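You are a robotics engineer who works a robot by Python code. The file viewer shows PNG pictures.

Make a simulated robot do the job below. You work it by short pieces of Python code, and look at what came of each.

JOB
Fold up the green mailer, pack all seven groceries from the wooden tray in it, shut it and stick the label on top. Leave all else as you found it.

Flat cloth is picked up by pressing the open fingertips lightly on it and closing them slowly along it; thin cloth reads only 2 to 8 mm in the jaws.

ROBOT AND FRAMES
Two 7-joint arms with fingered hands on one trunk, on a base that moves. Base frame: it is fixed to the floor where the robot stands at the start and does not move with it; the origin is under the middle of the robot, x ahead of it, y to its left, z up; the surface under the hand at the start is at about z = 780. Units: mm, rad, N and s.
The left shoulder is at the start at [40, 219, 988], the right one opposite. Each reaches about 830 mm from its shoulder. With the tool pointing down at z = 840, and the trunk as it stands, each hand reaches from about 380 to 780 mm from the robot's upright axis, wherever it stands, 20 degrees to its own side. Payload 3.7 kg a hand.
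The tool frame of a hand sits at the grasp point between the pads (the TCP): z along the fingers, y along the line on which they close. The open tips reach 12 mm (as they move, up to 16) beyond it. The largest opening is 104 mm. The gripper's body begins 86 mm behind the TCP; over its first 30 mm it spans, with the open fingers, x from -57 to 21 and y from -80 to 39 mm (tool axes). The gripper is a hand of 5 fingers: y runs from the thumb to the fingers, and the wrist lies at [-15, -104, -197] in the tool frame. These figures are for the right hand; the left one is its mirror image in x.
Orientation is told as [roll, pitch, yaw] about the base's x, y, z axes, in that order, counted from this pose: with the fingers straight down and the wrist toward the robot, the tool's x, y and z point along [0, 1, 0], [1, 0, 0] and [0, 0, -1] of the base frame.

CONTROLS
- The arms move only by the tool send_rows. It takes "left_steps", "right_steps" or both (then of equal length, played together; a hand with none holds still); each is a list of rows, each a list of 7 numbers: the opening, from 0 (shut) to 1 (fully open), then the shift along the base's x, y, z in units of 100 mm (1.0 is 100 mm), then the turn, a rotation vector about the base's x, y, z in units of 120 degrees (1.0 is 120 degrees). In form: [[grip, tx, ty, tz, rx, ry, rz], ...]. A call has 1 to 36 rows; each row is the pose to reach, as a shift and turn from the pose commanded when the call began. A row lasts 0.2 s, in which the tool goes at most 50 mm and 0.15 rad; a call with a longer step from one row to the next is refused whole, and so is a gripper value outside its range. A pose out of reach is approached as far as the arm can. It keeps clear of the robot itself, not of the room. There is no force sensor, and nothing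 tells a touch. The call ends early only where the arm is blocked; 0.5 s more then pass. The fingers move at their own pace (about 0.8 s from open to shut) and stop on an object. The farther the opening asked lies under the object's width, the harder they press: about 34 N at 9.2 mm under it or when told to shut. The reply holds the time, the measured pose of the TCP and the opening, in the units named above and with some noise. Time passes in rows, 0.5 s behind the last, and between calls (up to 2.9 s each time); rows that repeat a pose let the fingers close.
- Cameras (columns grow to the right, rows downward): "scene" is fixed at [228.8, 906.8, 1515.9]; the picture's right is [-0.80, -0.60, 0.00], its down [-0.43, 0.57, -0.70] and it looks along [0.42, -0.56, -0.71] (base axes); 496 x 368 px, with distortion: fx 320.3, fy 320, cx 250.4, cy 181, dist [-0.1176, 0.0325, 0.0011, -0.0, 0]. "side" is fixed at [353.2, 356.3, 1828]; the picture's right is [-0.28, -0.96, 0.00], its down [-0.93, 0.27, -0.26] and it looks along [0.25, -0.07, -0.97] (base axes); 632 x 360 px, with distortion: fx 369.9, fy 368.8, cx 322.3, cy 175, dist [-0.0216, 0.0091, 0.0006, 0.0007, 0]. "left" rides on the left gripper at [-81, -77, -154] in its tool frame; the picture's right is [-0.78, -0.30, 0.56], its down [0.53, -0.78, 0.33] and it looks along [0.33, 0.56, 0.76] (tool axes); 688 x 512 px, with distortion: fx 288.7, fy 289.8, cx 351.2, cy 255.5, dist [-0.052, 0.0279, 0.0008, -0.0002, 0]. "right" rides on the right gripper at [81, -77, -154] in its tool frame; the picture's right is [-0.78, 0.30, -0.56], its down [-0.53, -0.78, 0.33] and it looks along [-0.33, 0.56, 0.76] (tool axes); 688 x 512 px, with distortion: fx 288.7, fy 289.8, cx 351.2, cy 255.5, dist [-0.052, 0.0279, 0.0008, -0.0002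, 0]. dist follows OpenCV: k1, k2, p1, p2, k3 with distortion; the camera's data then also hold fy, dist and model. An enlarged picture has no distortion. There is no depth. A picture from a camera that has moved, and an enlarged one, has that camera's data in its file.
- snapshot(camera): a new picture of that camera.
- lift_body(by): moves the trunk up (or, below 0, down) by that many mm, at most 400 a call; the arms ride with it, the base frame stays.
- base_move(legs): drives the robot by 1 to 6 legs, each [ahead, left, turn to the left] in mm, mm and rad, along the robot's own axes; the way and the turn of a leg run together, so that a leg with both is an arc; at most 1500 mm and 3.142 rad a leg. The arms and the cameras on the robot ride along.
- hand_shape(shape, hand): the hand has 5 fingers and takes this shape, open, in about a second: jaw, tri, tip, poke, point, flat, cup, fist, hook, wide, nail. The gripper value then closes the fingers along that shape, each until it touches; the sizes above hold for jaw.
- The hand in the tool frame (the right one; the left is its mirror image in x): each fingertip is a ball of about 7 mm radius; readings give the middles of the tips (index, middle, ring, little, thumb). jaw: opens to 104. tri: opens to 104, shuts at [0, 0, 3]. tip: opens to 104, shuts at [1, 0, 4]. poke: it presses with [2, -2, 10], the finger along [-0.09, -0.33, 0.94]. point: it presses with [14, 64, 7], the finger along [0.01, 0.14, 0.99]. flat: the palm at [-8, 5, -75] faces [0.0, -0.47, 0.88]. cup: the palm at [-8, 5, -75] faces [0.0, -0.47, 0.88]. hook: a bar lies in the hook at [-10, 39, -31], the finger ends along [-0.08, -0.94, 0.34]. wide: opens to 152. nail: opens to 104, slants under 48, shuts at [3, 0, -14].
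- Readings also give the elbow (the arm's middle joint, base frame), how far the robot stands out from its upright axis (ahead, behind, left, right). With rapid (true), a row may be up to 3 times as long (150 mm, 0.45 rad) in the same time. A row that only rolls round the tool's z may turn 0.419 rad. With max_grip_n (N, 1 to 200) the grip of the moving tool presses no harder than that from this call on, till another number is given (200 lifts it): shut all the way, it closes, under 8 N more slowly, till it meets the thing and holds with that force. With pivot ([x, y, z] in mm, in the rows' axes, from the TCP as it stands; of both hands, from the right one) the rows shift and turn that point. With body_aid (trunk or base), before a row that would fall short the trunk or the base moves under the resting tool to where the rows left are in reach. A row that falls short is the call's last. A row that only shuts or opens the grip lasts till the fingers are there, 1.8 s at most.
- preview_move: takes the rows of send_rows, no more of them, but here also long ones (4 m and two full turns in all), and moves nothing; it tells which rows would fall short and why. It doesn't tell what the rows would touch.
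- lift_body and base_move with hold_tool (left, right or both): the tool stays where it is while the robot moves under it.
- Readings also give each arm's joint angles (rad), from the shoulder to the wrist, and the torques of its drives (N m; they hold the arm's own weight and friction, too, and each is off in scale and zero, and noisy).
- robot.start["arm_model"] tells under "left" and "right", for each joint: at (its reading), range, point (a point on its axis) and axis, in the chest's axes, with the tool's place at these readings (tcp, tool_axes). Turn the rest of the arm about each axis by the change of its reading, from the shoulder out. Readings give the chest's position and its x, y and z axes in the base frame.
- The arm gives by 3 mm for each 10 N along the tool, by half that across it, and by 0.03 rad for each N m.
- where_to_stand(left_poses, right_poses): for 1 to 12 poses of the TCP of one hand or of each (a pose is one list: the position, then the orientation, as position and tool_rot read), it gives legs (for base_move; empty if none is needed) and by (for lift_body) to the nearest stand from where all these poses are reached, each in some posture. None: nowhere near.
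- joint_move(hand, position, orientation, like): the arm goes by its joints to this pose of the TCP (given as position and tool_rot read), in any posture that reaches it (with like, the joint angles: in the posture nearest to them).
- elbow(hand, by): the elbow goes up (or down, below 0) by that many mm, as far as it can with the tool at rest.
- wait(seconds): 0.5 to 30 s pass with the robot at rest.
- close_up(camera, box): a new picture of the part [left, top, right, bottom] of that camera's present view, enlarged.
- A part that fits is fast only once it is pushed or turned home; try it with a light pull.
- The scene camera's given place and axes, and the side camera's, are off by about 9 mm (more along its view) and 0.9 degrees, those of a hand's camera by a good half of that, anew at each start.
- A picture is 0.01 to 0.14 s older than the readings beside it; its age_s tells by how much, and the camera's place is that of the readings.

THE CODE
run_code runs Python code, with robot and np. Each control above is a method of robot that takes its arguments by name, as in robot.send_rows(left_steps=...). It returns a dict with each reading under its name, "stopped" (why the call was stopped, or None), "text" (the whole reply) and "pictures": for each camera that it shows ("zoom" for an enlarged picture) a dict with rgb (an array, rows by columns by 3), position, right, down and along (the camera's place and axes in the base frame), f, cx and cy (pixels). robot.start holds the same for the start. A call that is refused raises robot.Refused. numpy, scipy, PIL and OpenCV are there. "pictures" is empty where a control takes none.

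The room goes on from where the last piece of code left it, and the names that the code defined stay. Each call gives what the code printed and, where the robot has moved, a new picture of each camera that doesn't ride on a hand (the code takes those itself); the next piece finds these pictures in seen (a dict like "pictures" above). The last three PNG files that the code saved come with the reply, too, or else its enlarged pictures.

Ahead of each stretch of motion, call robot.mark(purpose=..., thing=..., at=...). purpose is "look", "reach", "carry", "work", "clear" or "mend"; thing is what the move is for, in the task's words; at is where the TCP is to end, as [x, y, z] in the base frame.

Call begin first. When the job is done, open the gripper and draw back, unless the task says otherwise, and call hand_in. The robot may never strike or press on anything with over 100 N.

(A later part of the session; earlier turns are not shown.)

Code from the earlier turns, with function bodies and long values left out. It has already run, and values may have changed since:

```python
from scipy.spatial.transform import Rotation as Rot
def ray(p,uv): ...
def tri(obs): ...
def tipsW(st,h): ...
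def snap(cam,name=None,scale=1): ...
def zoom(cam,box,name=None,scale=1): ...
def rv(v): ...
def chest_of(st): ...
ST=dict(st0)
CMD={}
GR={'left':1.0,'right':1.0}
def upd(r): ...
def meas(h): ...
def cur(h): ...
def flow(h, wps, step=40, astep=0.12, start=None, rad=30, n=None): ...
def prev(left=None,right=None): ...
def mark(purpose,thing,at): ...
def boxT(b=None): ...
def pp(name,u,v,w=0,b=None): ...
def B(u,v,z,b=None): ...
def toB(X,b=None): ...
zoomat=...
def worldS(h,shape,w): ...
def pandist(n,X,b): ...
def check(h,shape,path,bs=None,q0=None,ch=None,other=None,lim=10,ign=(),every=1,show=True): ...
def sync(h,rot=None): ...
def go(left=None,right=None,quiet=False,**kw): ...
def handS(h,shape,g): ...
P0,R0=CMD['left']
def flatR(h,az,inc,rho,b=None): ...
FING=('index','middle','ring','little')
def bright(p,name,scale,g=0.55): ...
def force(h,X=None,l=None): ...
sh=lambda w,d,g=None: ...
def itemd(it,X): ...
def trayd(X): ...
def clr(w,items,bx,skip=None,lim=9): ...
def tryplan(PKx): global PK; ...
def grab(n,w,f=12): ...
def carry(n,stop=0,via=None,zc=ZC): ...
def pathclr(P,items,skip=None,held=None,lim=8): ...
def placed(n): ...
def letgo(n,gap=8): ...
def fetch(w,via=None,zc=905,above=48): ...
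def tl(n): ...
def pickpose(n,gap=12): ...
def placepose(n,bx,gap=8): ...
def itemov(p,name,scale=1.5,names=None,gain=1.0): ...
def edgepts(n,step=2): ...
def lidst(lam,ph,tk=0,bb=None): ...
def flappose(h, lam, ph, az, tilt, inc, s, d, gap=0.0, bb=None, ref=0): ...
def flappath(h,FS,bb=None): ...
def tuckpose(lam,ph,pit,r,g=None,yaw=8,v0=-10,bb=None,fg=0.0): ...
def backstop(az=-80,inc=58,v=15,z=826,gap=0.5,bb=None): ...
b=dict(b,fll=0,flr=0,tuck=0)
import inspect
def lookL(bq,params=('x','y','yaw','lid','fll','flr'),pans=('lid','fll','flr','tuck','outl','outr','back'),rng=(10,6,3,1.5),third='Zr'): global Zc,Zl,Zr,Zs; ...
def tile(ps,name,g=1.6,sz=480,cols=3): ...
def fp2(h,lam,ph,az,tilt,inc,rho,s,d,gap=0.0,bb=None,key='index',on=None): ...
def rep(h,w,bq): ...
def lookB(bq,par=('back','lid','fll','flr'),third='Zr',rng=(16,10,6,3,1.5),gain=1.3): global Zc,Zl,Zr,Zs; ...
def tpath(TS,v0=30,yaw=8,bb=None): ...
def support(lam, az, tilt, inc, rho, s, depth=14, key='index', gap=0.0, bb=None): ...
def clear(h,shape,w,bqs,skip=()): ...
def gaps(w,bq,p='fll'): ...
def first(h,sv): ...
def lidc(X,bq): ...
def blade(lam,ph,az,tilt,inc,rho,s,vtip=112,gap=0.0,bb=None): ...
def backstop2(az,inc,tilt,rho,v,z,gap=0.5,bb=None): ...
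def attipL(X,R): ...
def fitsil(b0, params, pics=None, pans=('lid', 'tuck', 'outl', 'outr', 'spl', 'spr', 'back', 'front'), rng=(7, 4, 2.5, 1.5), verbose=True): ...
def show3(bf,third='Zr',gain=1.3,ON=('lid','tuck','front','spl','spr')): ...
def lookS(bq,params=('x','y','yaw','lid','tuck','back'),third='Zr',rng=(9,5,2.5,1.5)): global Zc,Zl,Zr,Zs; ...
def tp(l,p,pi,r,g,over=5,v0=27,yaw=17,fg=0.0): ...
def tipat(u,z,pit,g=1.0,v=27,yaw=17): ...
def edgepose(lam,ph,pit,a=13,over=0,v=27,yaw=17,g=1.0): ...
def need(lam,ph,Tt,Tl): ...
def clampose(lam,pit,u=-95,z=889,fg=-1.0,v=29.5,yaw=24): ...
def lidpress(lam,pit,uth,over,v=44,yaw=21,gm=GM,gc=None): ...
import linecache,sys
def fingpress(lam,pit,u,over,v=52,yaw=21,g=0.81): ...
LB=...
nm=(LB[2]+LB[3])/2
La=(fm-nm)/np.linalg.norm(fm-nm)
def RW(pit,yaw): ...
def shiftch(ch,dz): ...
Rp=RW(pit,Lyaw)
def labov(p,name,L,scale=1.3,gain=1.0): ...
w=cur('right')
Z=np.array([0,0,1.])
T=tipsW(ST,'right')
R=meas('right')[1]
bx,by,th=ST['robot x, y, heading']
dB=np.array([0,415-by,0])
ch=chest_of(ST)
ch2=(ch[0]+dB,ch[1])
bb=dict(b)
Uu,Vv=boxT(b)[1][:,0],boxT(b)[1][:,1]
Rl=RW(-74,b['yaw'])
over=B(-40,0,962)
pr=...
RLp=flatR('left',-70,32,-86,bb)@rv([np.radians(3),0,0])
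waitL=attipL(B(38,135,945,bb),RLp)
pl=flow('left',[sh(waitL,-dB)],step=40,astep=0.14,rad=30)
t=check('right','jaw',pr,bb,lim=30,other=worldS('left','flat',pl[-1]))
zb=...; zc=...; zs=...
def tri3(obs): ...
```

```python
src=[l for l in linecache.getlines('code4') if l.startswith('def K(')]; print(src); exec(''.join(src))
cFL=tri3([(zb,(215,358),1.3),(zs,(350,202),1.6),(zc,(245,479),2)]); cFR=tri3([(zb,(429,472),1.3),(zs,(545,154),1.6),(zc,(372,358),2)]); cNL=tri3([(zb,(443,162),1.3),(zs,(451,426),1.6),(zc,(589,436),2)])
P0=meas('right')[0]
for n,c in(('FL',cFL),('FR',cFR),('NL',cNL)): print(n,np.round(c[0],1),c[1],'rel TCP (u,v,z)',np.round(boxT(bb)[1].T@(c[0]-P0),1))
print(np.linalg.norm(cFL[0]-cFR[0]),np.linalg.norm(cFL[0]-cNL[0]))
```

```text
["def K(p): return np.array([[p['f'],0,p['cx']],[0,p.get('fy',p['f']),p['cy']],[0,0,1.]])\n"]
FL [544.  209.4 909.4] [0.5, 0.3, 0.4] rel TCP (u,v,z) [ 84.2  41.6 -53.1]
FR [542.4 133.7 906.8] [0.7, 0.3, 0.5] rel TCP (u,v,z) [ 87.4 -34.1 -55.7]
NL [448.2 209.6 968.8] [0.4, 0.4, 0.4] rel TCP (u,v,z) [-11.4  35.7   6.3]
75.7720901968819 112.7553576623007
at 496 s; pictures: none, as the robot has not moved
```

```python
REL=np.array([85.8,3.7,-54.4]); bx,by,th=ST['robot x, y, heading']
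tgt=B(58.5-85.8,0.8,962); dB=np.r_[(tgt-meas('right')[0])[:2],0]; print(dB)
dloc=rv([0,0,-th])@dB
mark('carry','label',B(-41,0,897))
r=upd(robot.base_move(legs=[[float(dloc[0]),float(dloc[1]),0.0]])); print([l for l in r['text'].split('\n') if not l.startswith(('left_','right_'))])
sync('left'); sync('right'); GR['right']=0.0
P0=meas('right')[0]; C_=P0+Uu*45-Z*25
zb=zoomat('right',C_,85); bright(zb,'a.png',1.3); zs=zoomat('side',C_,100); bright(zs,'c.png',1.6); zc=zoomat('scene',C_,100); bright(zc,'b.png',2)
Zr=snap('right'); Zl=snap('left'); Zc=zoom('scene',[170,120,400,330]); Zs=zoom('side',[170,140,400,340])
bf=fitsil(bb,['x','y','yaw']); print(np.round(toB(P0,bf),1),GR)
```

```text
[ 13.50410273 285.71260257   0.        ]
['time: 498.3', 'trunk travel left (down, up): [-350.0, 121.0]', 'robot x, y, heading: [-16.5, 415.7, -0.003]', 'stands out: [614.0, 373.0, 539.0, 300.0]', 'chest position: [-15.7, 414.1, 1111.8]', 'chest axes: [[1.0, -0.007, -0.002], [0.007, 1.0, -0.0024], [0.002, 0.0024, 1.0]]']
sync left [512.3 678.8 907.1] meas-cmd [-0.   0.1  0.1] rot [ 0.004 -0.002 -0.001] fit 1.2
sync right [469.1 458.4 962.6] meas-cmd [0.9 1.9 0.4] rot [ 0.001 -0.04  -0.004] fit 1.67
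732 pts, med res 0.52 {'x': 497.2, 'y': 456.3, 'yaw': -3.8} lambda 91.9
[-27.4   2.2 963. ] {'left': 0.9999999999999996, 'right': 0.0}
at 498 s; pictures: scene, side, a.png, c.png, b.png
```

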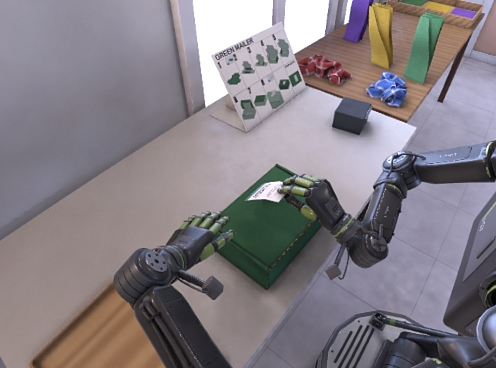

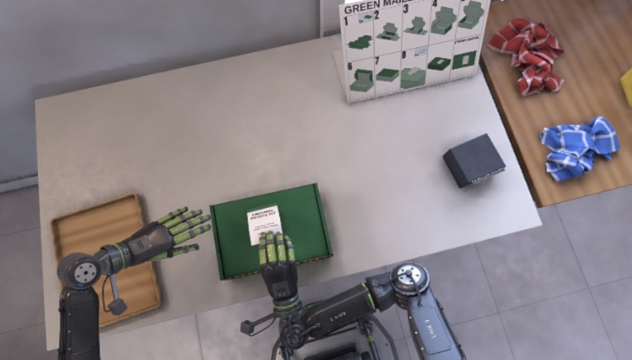

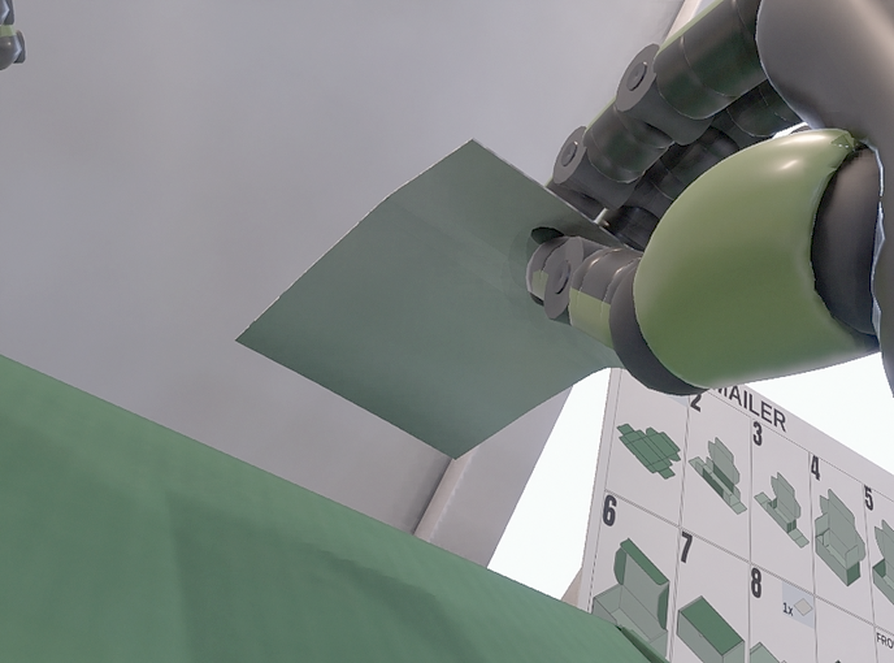

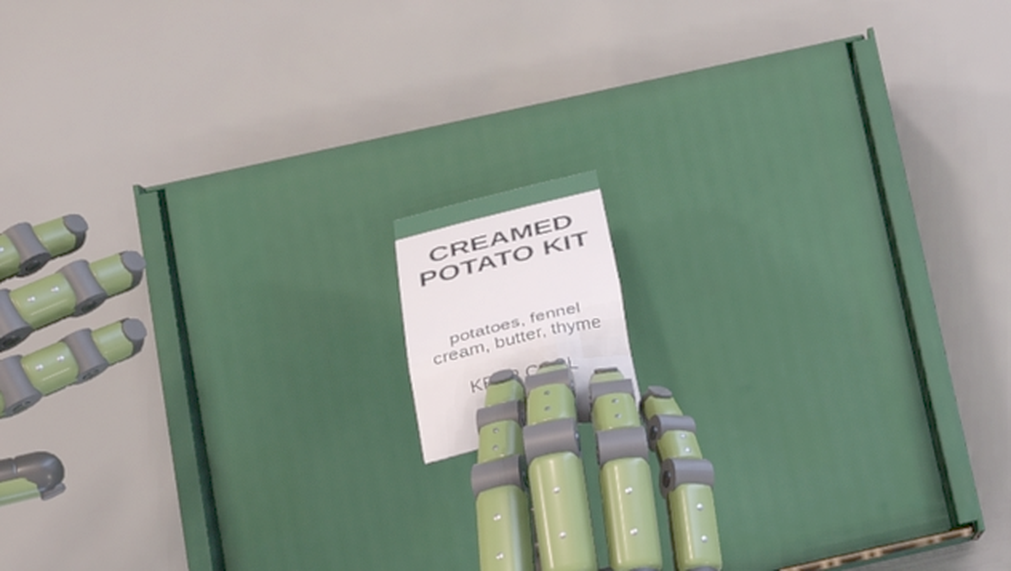

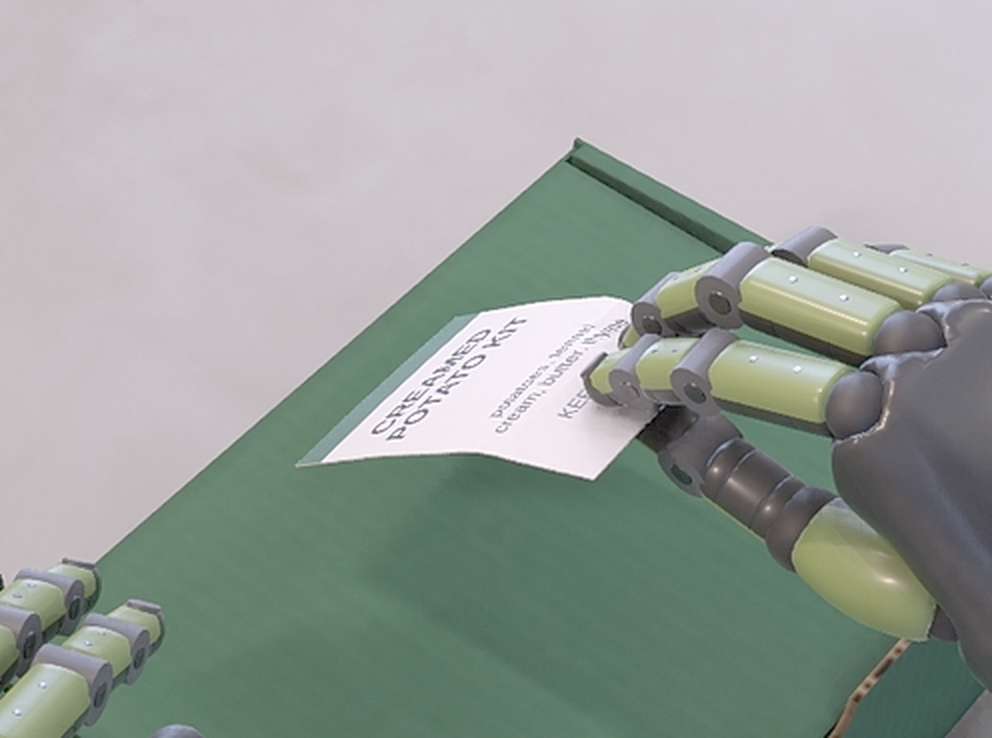

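```python
b.update(x=bf['x'],y=bf['y'],yaw=bf['yaw']); BOX=b; bb=dict(b); Uu,Vv=boxT(b)[1][:,0],boxT(b)[1][:,1]
cFL=tri3([(zb,(236,340),1.3),(zs,(394,221),1.6),(zc,(295,465),2)]); cFR=tri3([(zb,(455,459),1.3),(zs,(596,170),1.6),(zc,(455,317),2)]); cNL=tri3([(zb,(473,139),1.3),(zs,(425,463),1.6),(zc,(594,480),2)])
for n,c in(('FL',cFL),('FR',cFR),('NL',cNL)): print(n,np.round(toB(c[0],bb),1),c[1],'rel TCP',np.round(boxT(bb)[1].T@(c[0]-P0),1))
print(ST['right_tool_rot'] if 'right_tool_rot' in ST else '', np.degrees(Rot.from_matrix(meas('right')[1]@Rl.T).as_rotvec()),np.degrees(Rot.from_matrix(cur('right')[1]@Rl.T).as_rotvec()))
```

```text
FL [ 56.1  43.8 909.7] [0.9, 0.1, 0.9] rel TCP [ 83.5  41.7 -53.3]
FR [ 59.6 -31.7 906.6] [0.8, 0.0, 0.8] rel TCP [ 87.  -33.9 -56.4]
NL [-39.6  37.1 968.9] [0.9, 0.3, 0.8] rel TCP [-12.2  34.9   5.9]
[-0.007, -1.291, -0.055] [-0.10862852  0.03760997  0.06322837] [-0.02862439 -2.23144036 -0.15677358]
at 498 s; pictures: none, as the robot has not moved
```

```python
CMD['right']=(CMD['right'][0],rv([0,0,0.003])@Rl)
def rp(u,z,pit,g=0.0): return (B(u,1.4,z,bb),RW(pit,b['yaw']+0.2-3.0+0.2),g)
WR=[rp(-27.2,938,-74),rp(-28,929,-74),rp(-35.3,915,-72),rp(-39.6,904,-69),rp(-42,895,-65)]
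pr=flow('right',WR,step=9,astep=0.06,rad=6); print(len(pr))
check('right','jaw',pr,bb,lim=15)
def leftR(az,inc,rho): return flatR('left',az,inc,rho,bb)
def lpress(u,v,R,gap=0.0):
    Sg=handS('left','flat',1.0); A=np.vstack([Sg[k] for k in FING])
    for z in np.arange(910,870,-0.1):
        P=B(u,v,z,bb)-R@Sg['middle'][-1,:3]
        if (pandist('lid',P+A[:,:3]@R.T,bb)-A[:,3]).min()<=0: break
    return (P+Z*gap,R,1.0)
for az,inc,rho in[(-78,24,-86),(-78,24,-90),(-78,20,-90),(-80,18,-90),(-80,22,-94)]:
    w=lpress(30,-4,leftR(az,inc,rho)); S=worldS('left','flat',w)
    print(az,inc,rho,{k:np.round(toB(S[k][-1,:3],bb)).tolist() for k in list(FING)+['thumb']},[round(float((pandist('lid',S[k][:,:3],bb)-S[k][:,3]).min()),1) for k in list(FING)+['thumb','palm']])
    check('left','flat',[w],bb,lim=10,other=worldS('right','jaw',WR[-1]),ign=['lid'])
```

```text
9
right 9 rows; maxerr 0.0 margin [1.93 0.51 0.92 0.69 1.76 0.25 1.49] elbow z min 886 end q [ 0.78  0.11 -1.61  1.77 -1.02 -1.76  1.49] 
    [((7.5, 8), ('thumb', 'lid')), ((12.5, 8), ('thumb', 'front'))]
-78 24 -86 {'index': [4.0, 0.0, 884.0], 'middle': [30.0, -4.0, 881.0], 'ring': [50.0, 10.0, 882.0], 'little': [65.0, 40.0, 882.0], 'thumb': [-35.0, 39.0, 890.0]} [4.4, -0.0, 0.4, 0.3, 4.9, 20.0]
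left 1 rows; maxerr 0.0 margin [2.   1.11 1.73 1.12 0.95 0.89 1.92] elbow z min 956 end q [ 0.84  0.71 -0.84  1.39  1.91 -1.12 -1.08] 
    [((1.3, 0), ('thumb', 'spl')), ((2.7, 0), ('thumb', 'inl')), ((3.1, 0), ('thumb', 'outl')), ((6.3, 0), ('thumb', 'fll')), ((18.9, 0), ('thumb', 'o_index')), ((23.7, 0), ('thumb', 'o_thumb')), ((24.1, 0), ('index', 'o_index'))]
-78 24 -90 {'index': [4.0, 1.0, 883.0], 'middle': [30.0, -4.0, 881.0], 'ring': [50.0, 9.0, 883.0], 'little': [66.0, 39.0, 885.0], 'thumb': [-34.0, 41.0, 887.0]} [2.9, -0.0, 1.8, 3.0, 3.5, 21.9]
left 1 rows; maxerr 0.0 margin [2.   1.1  1.73 1.13 0.96 0.89 1.85] elbow z min 955 end q [ 0.84  0.7  -0.83  1.38  1.91 -1.12 -1.15] 
    [((-0.1, 0), ('thumb', 'spl')), ((1.3, 0), ('thumb', 'inl')), ((1.4, 0), ('thumb', 'outl')), ((4.9, 0), ('thumb', 'fll')), ((21.6, 0), ('thumb', 'o_index')), ((24.8, 0), ('index', 'o_index'))]
-78 20 -90 {'index': [4.0, 1.0, 882.0], 'middle': [30.0, -4.0, 881.0], 'ring': [50.0, 10.0, 883.0], 'little': [66.0, 40.0, 883.0], 'thumb': [-34.0, 41.0, 883.0]} [2.2, -0.0, 1.1, 0.6, -6.4, 13.0]
left 1 rows; maxerr 0.0 margin [1.95 1.09 1.76 1.16 0.9  0.9  1.77] elbow z min 945 end q [ 0.8   0.69 -0.8   1.35  1.96 -1.11 -1.23] 
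    [((-10.4, 0), ('thumb', 'spl')), ((-8.9, 0), ('thumb', 'inl')), ((-8.0, 0), ('thumb', 'outl')), ((-5.1, 0), ('thumb', 'fll')), ((0.7, 0), ('thumb', 'efl')), ((9.6, 0), ('palm', 'spl')), ((23.5, 0), ('thumb', 'o_index'))]
-80 18 -90 {'index': [5.0, 2.0, 882.0], 'middle': [30.0, -4.0, 881.0], 'ring': [50.0, 9.0, 883.0], 'little': [67.0, 38.0, 882.0], 'thumb': [-32.0, 44.0, 882.0]} [2.5, 0.7, 1.5, -0.0, -10.9, 8.9]
left 1 rows; maxerr 0.0 margin [1.96 1.06 1.78 1.23 0.86 0.85 1.69] elbow z min 942 end q [ 0.8   0.66 -0.79  1.28  2.   -1.15 -1.31] 
    [((-14.8, 0), ('thumb', 'spl')), ((-13.3, 0), ('thumb', 'inl')), ((-12.2, 0), ('thumb', 'outl')), ((-9.4, 0), ('thumb', 'fll')), ((-1.5, 0), ('thumb', 'efl')), ((5.2, 0), ('palm', 'spl')), ((5.5, 0), ('palm', 'outl')), ((7.3, 0), ('palm', 'inl'))]
-80 22 -94 {'index': [5.0, 2.0, 881.0], 'middle': [30.0, -4.0, 881.0], 'ring': [51.0, 8.0, 884.0], 'little': [68.0, 37.0, 887.0], 'thumb': [-31.0, 45.0, 882.0]} [1.0, -0.0, 2.9, 4.6, -3.0, 17.8]
left 1 rows; maxerr 0.0 margin [2.   1.07 1.75 1.21 0.92 0.85 1.7 ] elbow z min 951 end q [ 0.84  0.67 -0.81  1.31  1.94 -1.16 -1.3 ] 
    [((-6.4, 0), ('thumb', 'spl')), ((-5.5, 0), ('thumb', 'outl')), ((-4.9, 0), ('thumb', 'inl')), ((-1.6, 0), ('thumb', 'fll')), ((7.3, 0), ('thumb', 'efl'))]
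at 498 s; pictures: none, as the robot has not moved
```

```python
RA=leftR(-81,36,-76)
wA=lpress(32,-4,RA); S=worldS('left','flat',wA)
print({k:np.round(toB(S[k][-1,:3],bb)).tolist() for k in list(FING)+['thumb']},[round(float((pandist('lid',S[k][:,:3],bb)-S[k][:,3]).min()),1) for k in list(FING)+['thumb','palm']])
hov=sh(wA,Z*20+Vv*6)
pl=[cur('left')]*3+flow('left',[sh(wA,Z*48+Vv*62),hov],step=24,astep=0.1,rad=30); print(len(pl))
check('left','flat',pl+[wA],bb,lim=12,other=worldS('right','jaw',WR[-1]))
if prev(pl,pr):
    mark('carry','label',WR[-1][0])
    go(pl,pr)
    C_=B(5,0,880,bb)
    zb=zoomat('right',C_,85); zs=zoomat('side',C_,100); zc=zoomat('scene',C_,100); zl=zoomat('left',C_,110)
    LT=np.array([pp('lid',190+95+a,c,-1.7,bb) for a,c in[(-57,38),(-57,-38),(57,-38),(57,38)]])
    labov(zb,'a.png',LT); labov(zs,'c.png',LT,1.6); labov(zc,'b.png',LT,2)
```

```text
{'index': [8.0, -2.0, 890.0], 'middle': [32.0, -4.0, 881.0], 'ring': [51.0, 11.0, 881.0], 'little': [66.0, 41.0, 885.0], 'thumb': [-30.0, 34.0, 910.0]} [10.3, 0.6, -0.1, 2.6, 30.8, 37.4]
10
left 11 rows; maxerr 0.0 margin [1.9  1.1  1.62 1.09 0.96 0.61 2.04] elbow z min 987 end q [ 1.01  0.7  -0.94  1.41  1.8  -1.27 -0.76] 
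    [((-0.1, 10), ('ring', 'lid')), ((0.6, 10), ('middle', 'lid')), ((2.6, 10), ('little', 'lid')), ((10.3, 10), ('index', 'lid')), ((13.5, 10), ('thumb', 'o_index')), ((25.7, 10), ('index', 'o_index')), ((26.7, 10), ('thumb', 'o_thumb'))]
every row is in reach
left meas [488.8 550.  868.4] meas-cmd [ 0.6 -1.1 -0.8] rot err [-0.002 -0.003  0.002] w 0.1 q [ 1.03  0.71 -0.92  1.42  1.8  -1.3  -0.74] elbow [245.4, 825.8, 996.1]
right meas [455.5 459.5 894.7] meas-cmd [ 0.1 -1.  -0.3] rot err [-0.     0.002  0.001] w 0.0 q [ 0.72  0.11 -1.56  1.78 -1.07 -1.71  1.46] elbow [231.9, 176.1, 875.7]
at 502 s; pictures: scene, side, a.png, c.png, b.png
```

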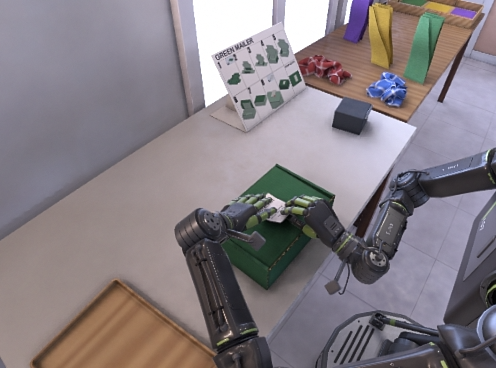

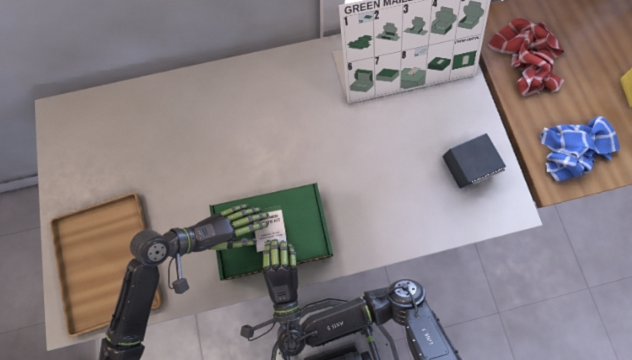

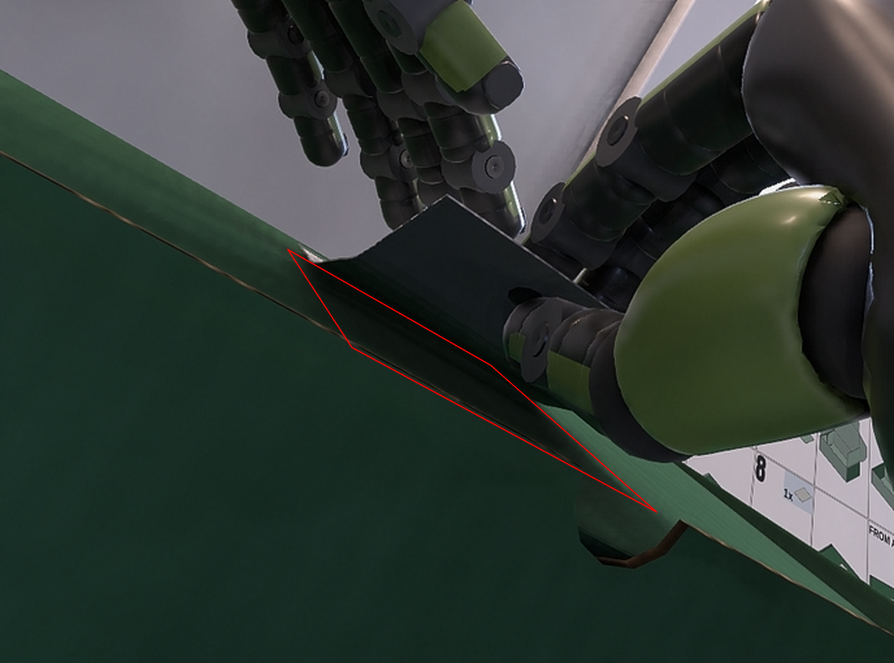

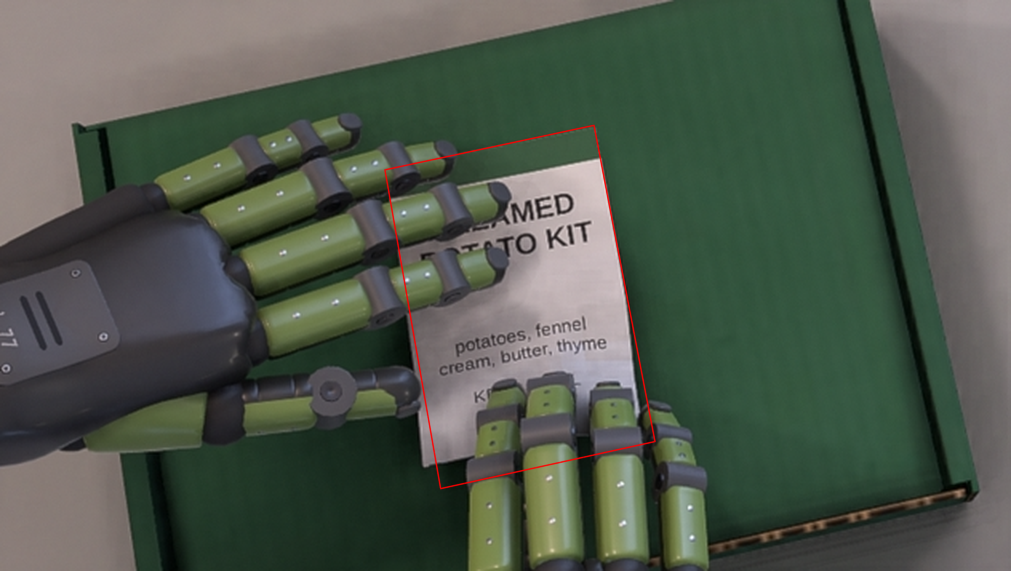

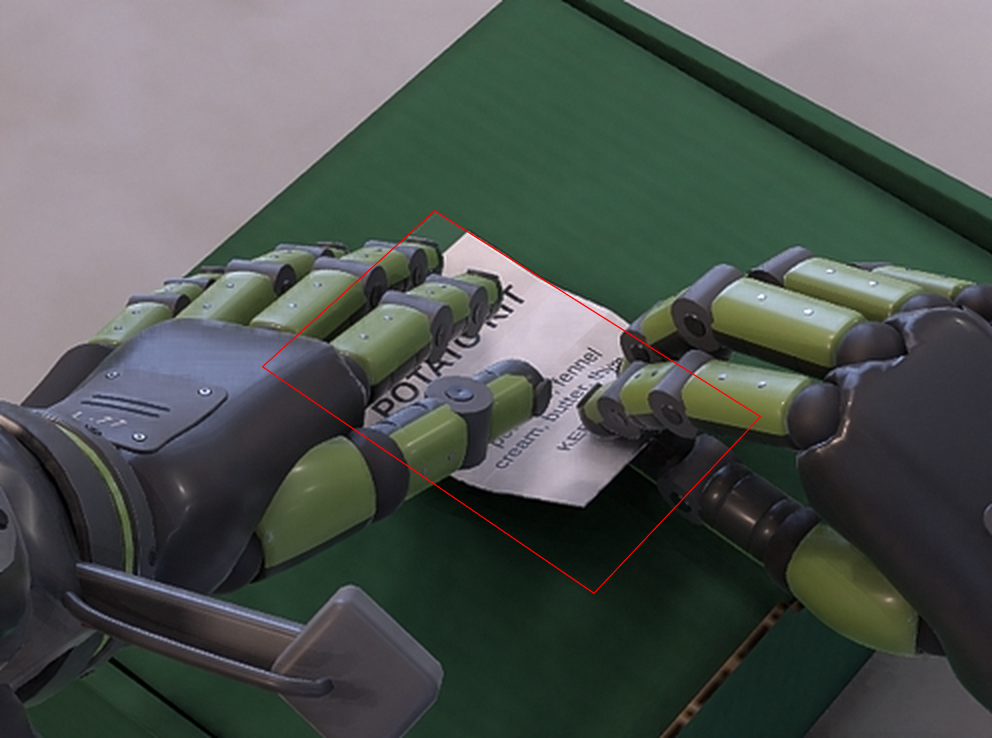

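```python
wP=sh(wA,-Z*5)
pl=[sh(wA,Z*10+Vv*2),sh(wA,Z*2),sh(wA,-Z*2.5),wP]
w=cur('right')
pr=[w]*4+[(w[0]+Z*2,w[1],0.13),(w[0]+Z*2,w[1],0.13)]+[(w[0]+Z*c-Uu*a,w[1],0.13) for a,c in[(6,2.5),(16,3.5),(30,7),(42,14)]]
check('right','jaw',pr,bb,lim=10)
mark('work','label, pressed on the lid',wP[0])
go(pl,pr)
print(force('left',tipsW(ST,'left')[1]),np.round([toB(t,bb) for t in tipsW(ST,'left')],1).tolist())
zb=zoomat('right',C_,85); zs=zoomat('side',C_,100); zc=zoomat('scene',C_,100)
labov(zb,'a.png',LT); labov(zs,'c.png',LT,1.6); labov(zc,'b.png',LT,2)
```

```text
right 10 rows; maxerr 0.0 margin [1.84 0.49 0.96 0.63 1.73 0.21 1.54] elbow z min 868 end q [ 0.69  0.09 -1.6   1.88 -1.13 -1.8   1.36] 
    [((3.6, 4), ('thumb', 'lid')), ((8.2, 7), ('thumb', 'front'))]
left meas [489.1 545.7 845.8] meas-cmd [1.3 0.6 1.6] rot err [-0.011 -0.01  -0.005] w 0.1 q [ 0.99  0.69 -0.93  1.4   1.79 -1.26 -0.78] elbow [244.6, 820.4, 983.9]
right meas [413.6 463.  908.2] meas-cmd [ 0.1 -0.3 -0.8] rot err [-0.     0.002  0.001] w 15.1 q [ 0.6   0.09 -1.51  1.89 -1.2  -1.7   1.32] elbow [198.2, 183.0, 850.2]
[ 1.7 -0.2 -3.5] [[8.7, 1.5, 886.9], [32.2, -2.6, 880.5], [50.8, 9.9, 880.9], [66.5, 41.4, 883.6], [-27.6, 34.7, 907.8]]
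at 504 s; pictures: scene, side, a.png, c.png, b.png
```

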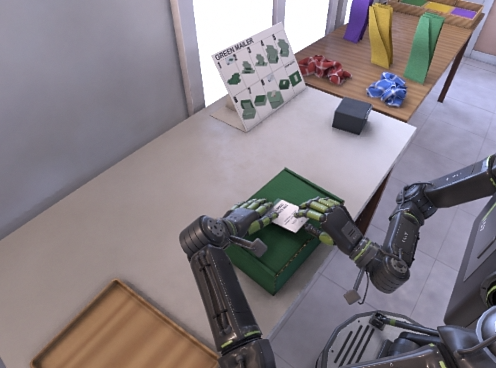

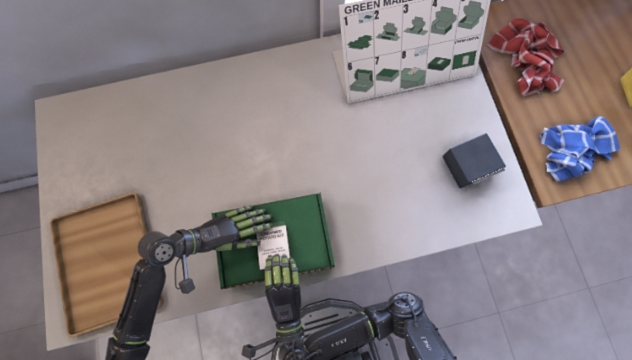

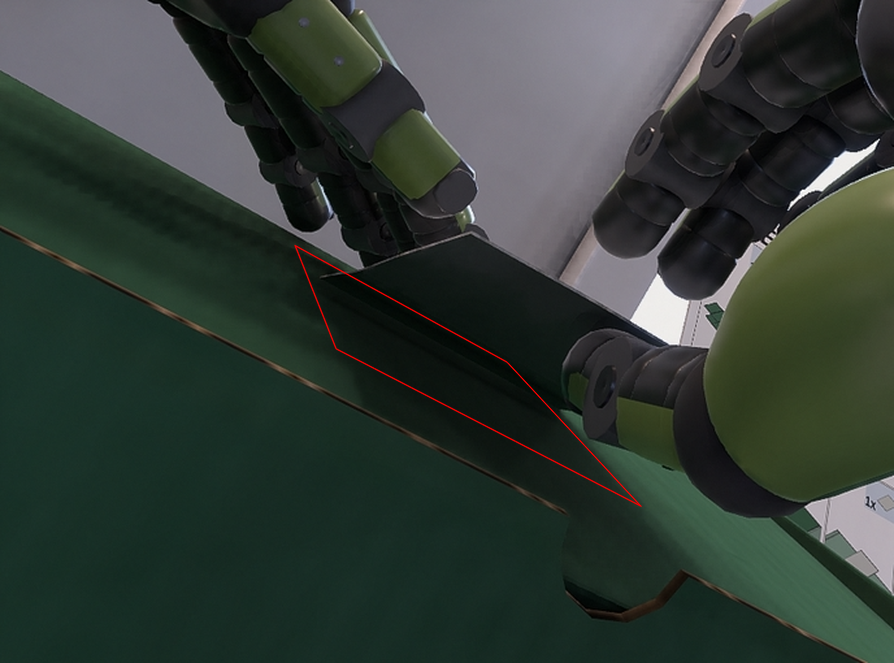

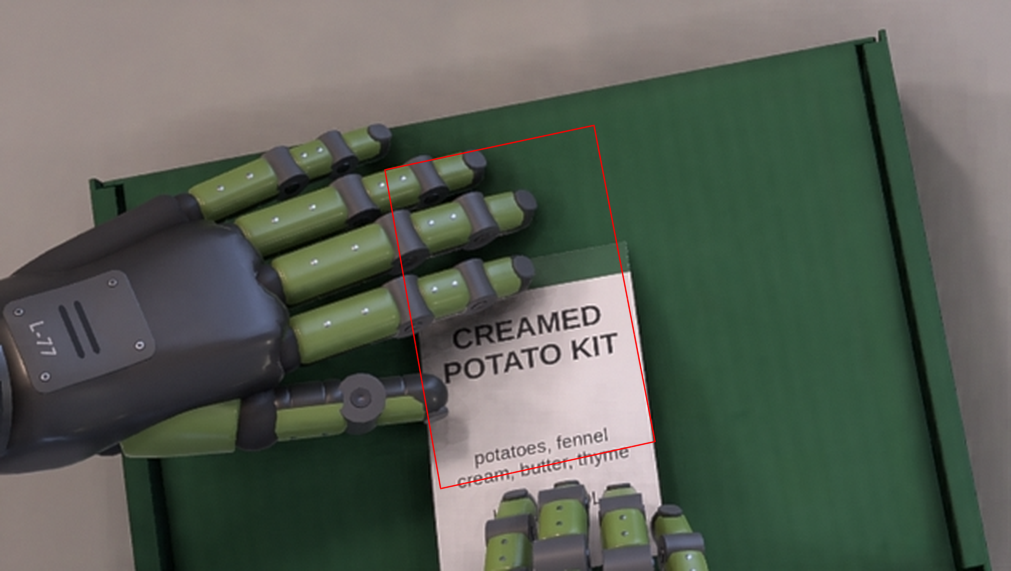

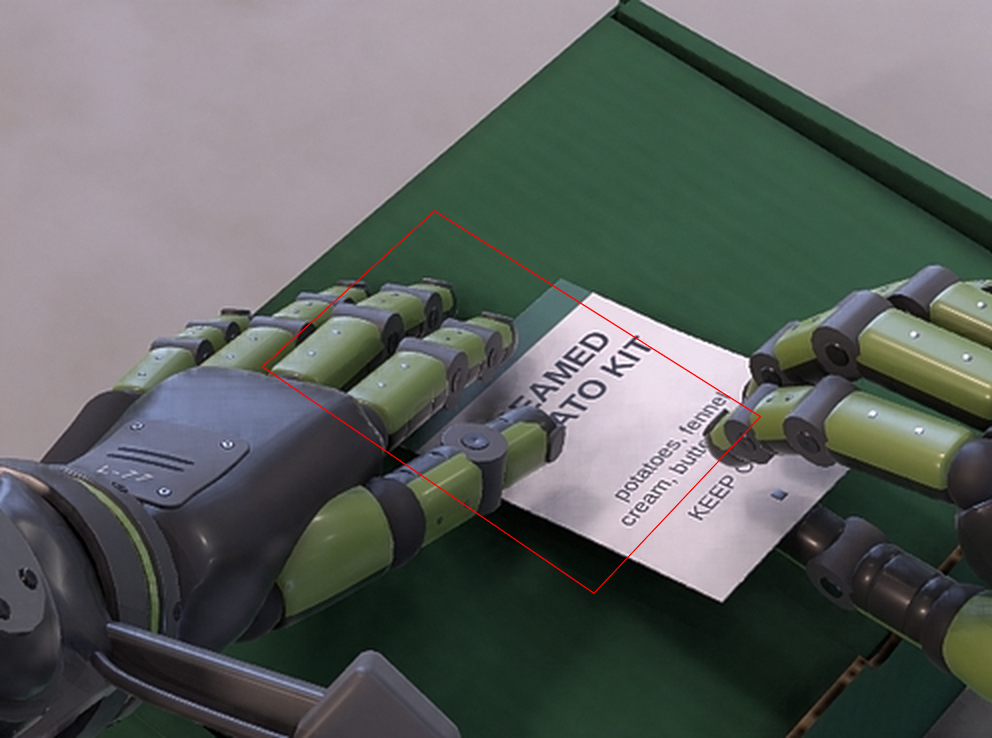

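```python
Zr=snap('right'); Zl=snap('left'); Zc=zoom('scene',[170,120,400,330]); Zs=zoom('side',[170,140,400,340])
bf=fitsil(dict(bb,x=bb['x']-20),['x','y','yaw'],rng=(9,5,2.5,1.5))
T=tipsW(ST,'right'); R=meas('right')[1]; print(np.round((np.array(T)-meas('right')[0])@R,1).tolist(),np.round(toB(T[4],bf),1),force('right',T[4]))
cFR=tri3([(zs,(625,241),1.6),(zc,(561,279),2)]); cNL=tri3([(zb,(472,232),1.3),(zc,(722,602),2)])
print('FR',np.round(toB(cFR[0],bf),1),cFR[1],'NL',np.round(toB(cNL[0],bf),1),cNL[1])
z1=zoomat('right',T[4]+Uu*5+Z*5,32); z2=zoomat('scene',T[4]+Z*6,45); z3=zoomat('left',B(-20,0,885,bf),75)
bright(z1,'a.png',1.3); bright(z2,'b.png',2); bright(z3,'c.png',1.3)
```

```text
714 pts, med res 0.48 {'x': 472.4, 'y': 457.6, 'yaw': -5.4} lambda 91.9
[[6.0, 12.8, 3.3], [-10.0, 14.3, 3.6], [-27.9, 13.4, -1.2], [-42.1, 16.1, -12.2], [0.5, -15.9, 3.4]] [-6.270e+01  4.000e-01  8.924e+02] [-0.7  0.3  0. ]
FR [ 40.4 -39.7 873.7] [0.1, 0.1] NL [-70.2  37.  902.6] [0.4, 0.4]
at 504 s; pictures: a.png, b.png, c.png
```

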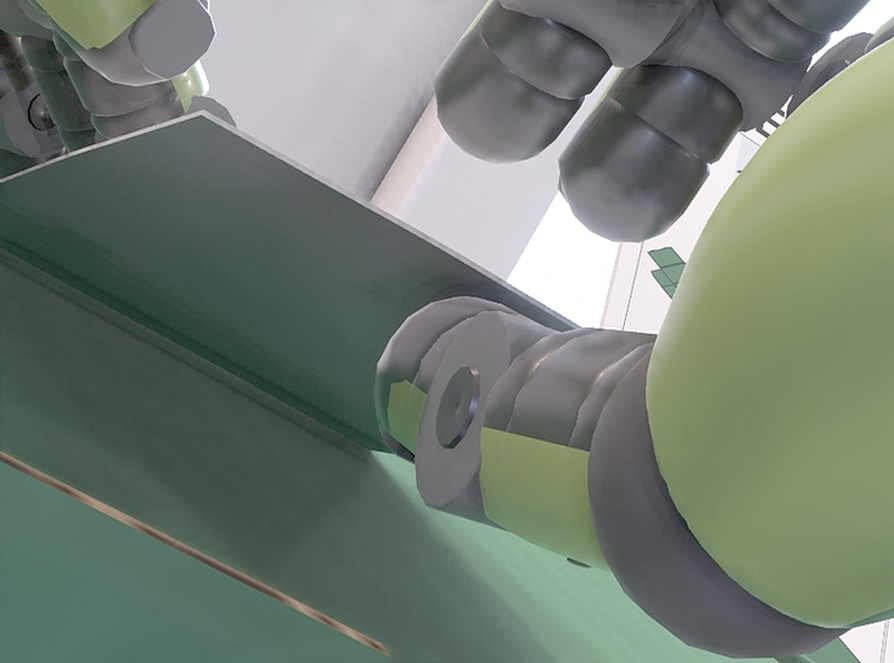

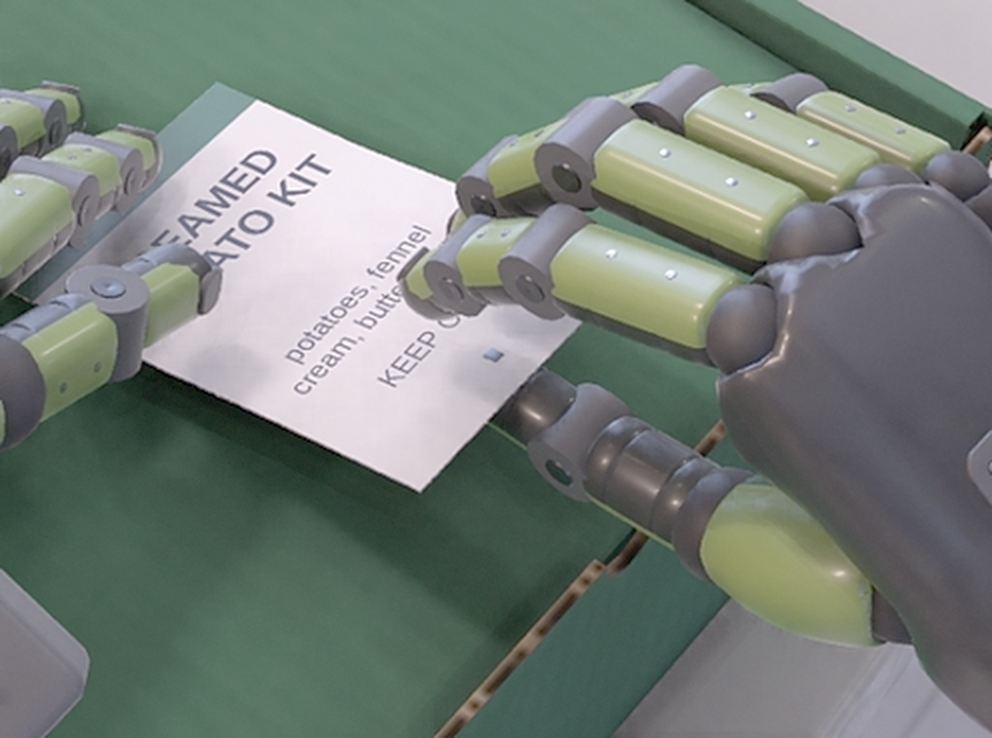

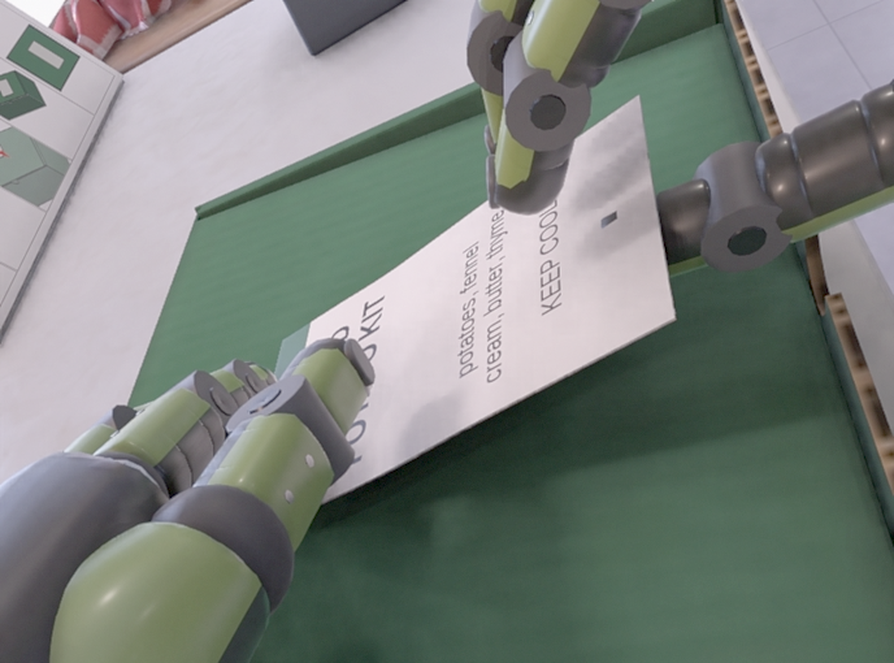

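```python
b.update(x=bf['x'],y=bf['y'],yaw=bf['yaw']); BOX=b; bb=dict(b); Uu,Vv=boxT(b)[1][:,0],boxT(b)[1][:,1]
LT=np.array([pp('lid',190+95+a,c,-1.7,bb) for a,c in[(-57,38),(-57,-38),(57,-38),(57,38)]])
TH=np.array([0.5,-15.9,3.4]); R0=cur('right')[1]; yaw0=-6.4
def thp(u,z,pit,v=1.6):
    R=rv(Vv*np.radians(pit+65))@R0
    return (B(u,v,z,bb)-R@TH,R,GR['right'])
w=thp(-62.7,892.4,-65); print(np.round(w[0]),np.round(cur('right')[0]), np.round(thp(0,900,-45)[1][:,2],2),np.round(R0[:,2],2))
WR=[thp(-54,915,-65),thp(-38,936,-65),thp(-24,936,-65),thp(-24.5,927,-64),thp(-33,911,-59),thp(-39.5,897,-52),thp(-43,886,-45)]
RA=leftR(-80,36,-77); wA=lpress(31,-4,RA)
away=sh(wA,Z*42+Vv*58); hov=sh(wA,Z*14+Vv*4)
pl1=flow('left',[away],step=30,astep=0.1,rad=10)
pr=[cur('right')]*2+flow('right',WR,step=12,astep=0.07,rad=8)
pl2=flow('left',[hov],step=24,astep=0.1,rad=10,start=away)
pl=pl1+[away]*(len(pr)-len(pl1)-len(pl2)+1)+pl2
print(len(pl),len(pr),len(pl1),len(pl2))
check('right','jaw',pr,bb,lim=10); check('left','flat',pl+[wA],bb,lim=8,other=worldS('right','jaw',WR[-1]))
if prev(pl,pr):
    mark('mend','label, laid centred again',WR[-1][0])
    go(pl,pr)
    C_=B(5,0,880,bb)
    zb=zoomat('right',C_,85); zs=zoomat('side',C_,100); zc=zoomat('scene',C_,100)
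    labov(zb,'a.png',LT); labov(zs,'c.png',LT,1.6); labov(zc,'b.png',LT,2)
```

```text
[414. 464. 908.] [413. 463. 909.] [ 0.7  -0.08 -0.71] [ 0.9  -0.1  -0.42]
15 14 4 4
right 14 rows; maxerr 0.0 margin [1.75 0.44 1.05 0.56 1.66 0.3  1.68] elbow z min 850 end q [ 0.61  0.03 -1.29  1.95 -0.82 -1.71  1.14] 
    [((8.3, 13), ('thumb', 'lid'))]
left 16 rows; maxerr 0.0 margin [1.95 1.12 1.64 0.99 0.97 0.63 2.19] elbow z min 984 end q [ 0.96  0.75 -0.92  1.51  1.79 -1.25 -0.75] 
    [((-0.1, 15), ('ring', 'lid')), ((0.4, 15), ('middle', 'lid')), ((2.9, 15), ('little', 'lid')), ((12.2, 15), ('index', 'o_index')), ((12.5, 15), ('thumb', 'o_index')), ((16.8, 14), ('index', 'o_middle'))]
every row is in reach
left meas [464.3 548.1 862. ] meas-cmd [-0.4 -2.3 -0.5] rot err [-0.003  0.002  0.008] w 0.1 q [ 0.98  0.77 -0.92  1.54  1.8  -1.26 -0.71] elbow [231.9, 837.3, 989.6]
right meas [439.1 461.7 901. ] meas-cmd [ 0.6 -0.1  1.3] rot err [0.001 0.002 0.001] w 13.4 q [ 0.59  0.04 -1.28  1.96 -0.83 -1.7   1.13] elbow [202.2, 199.6, 850.2]
at 508 s; pictures: scene, side, a.png, c.png, b.png
```

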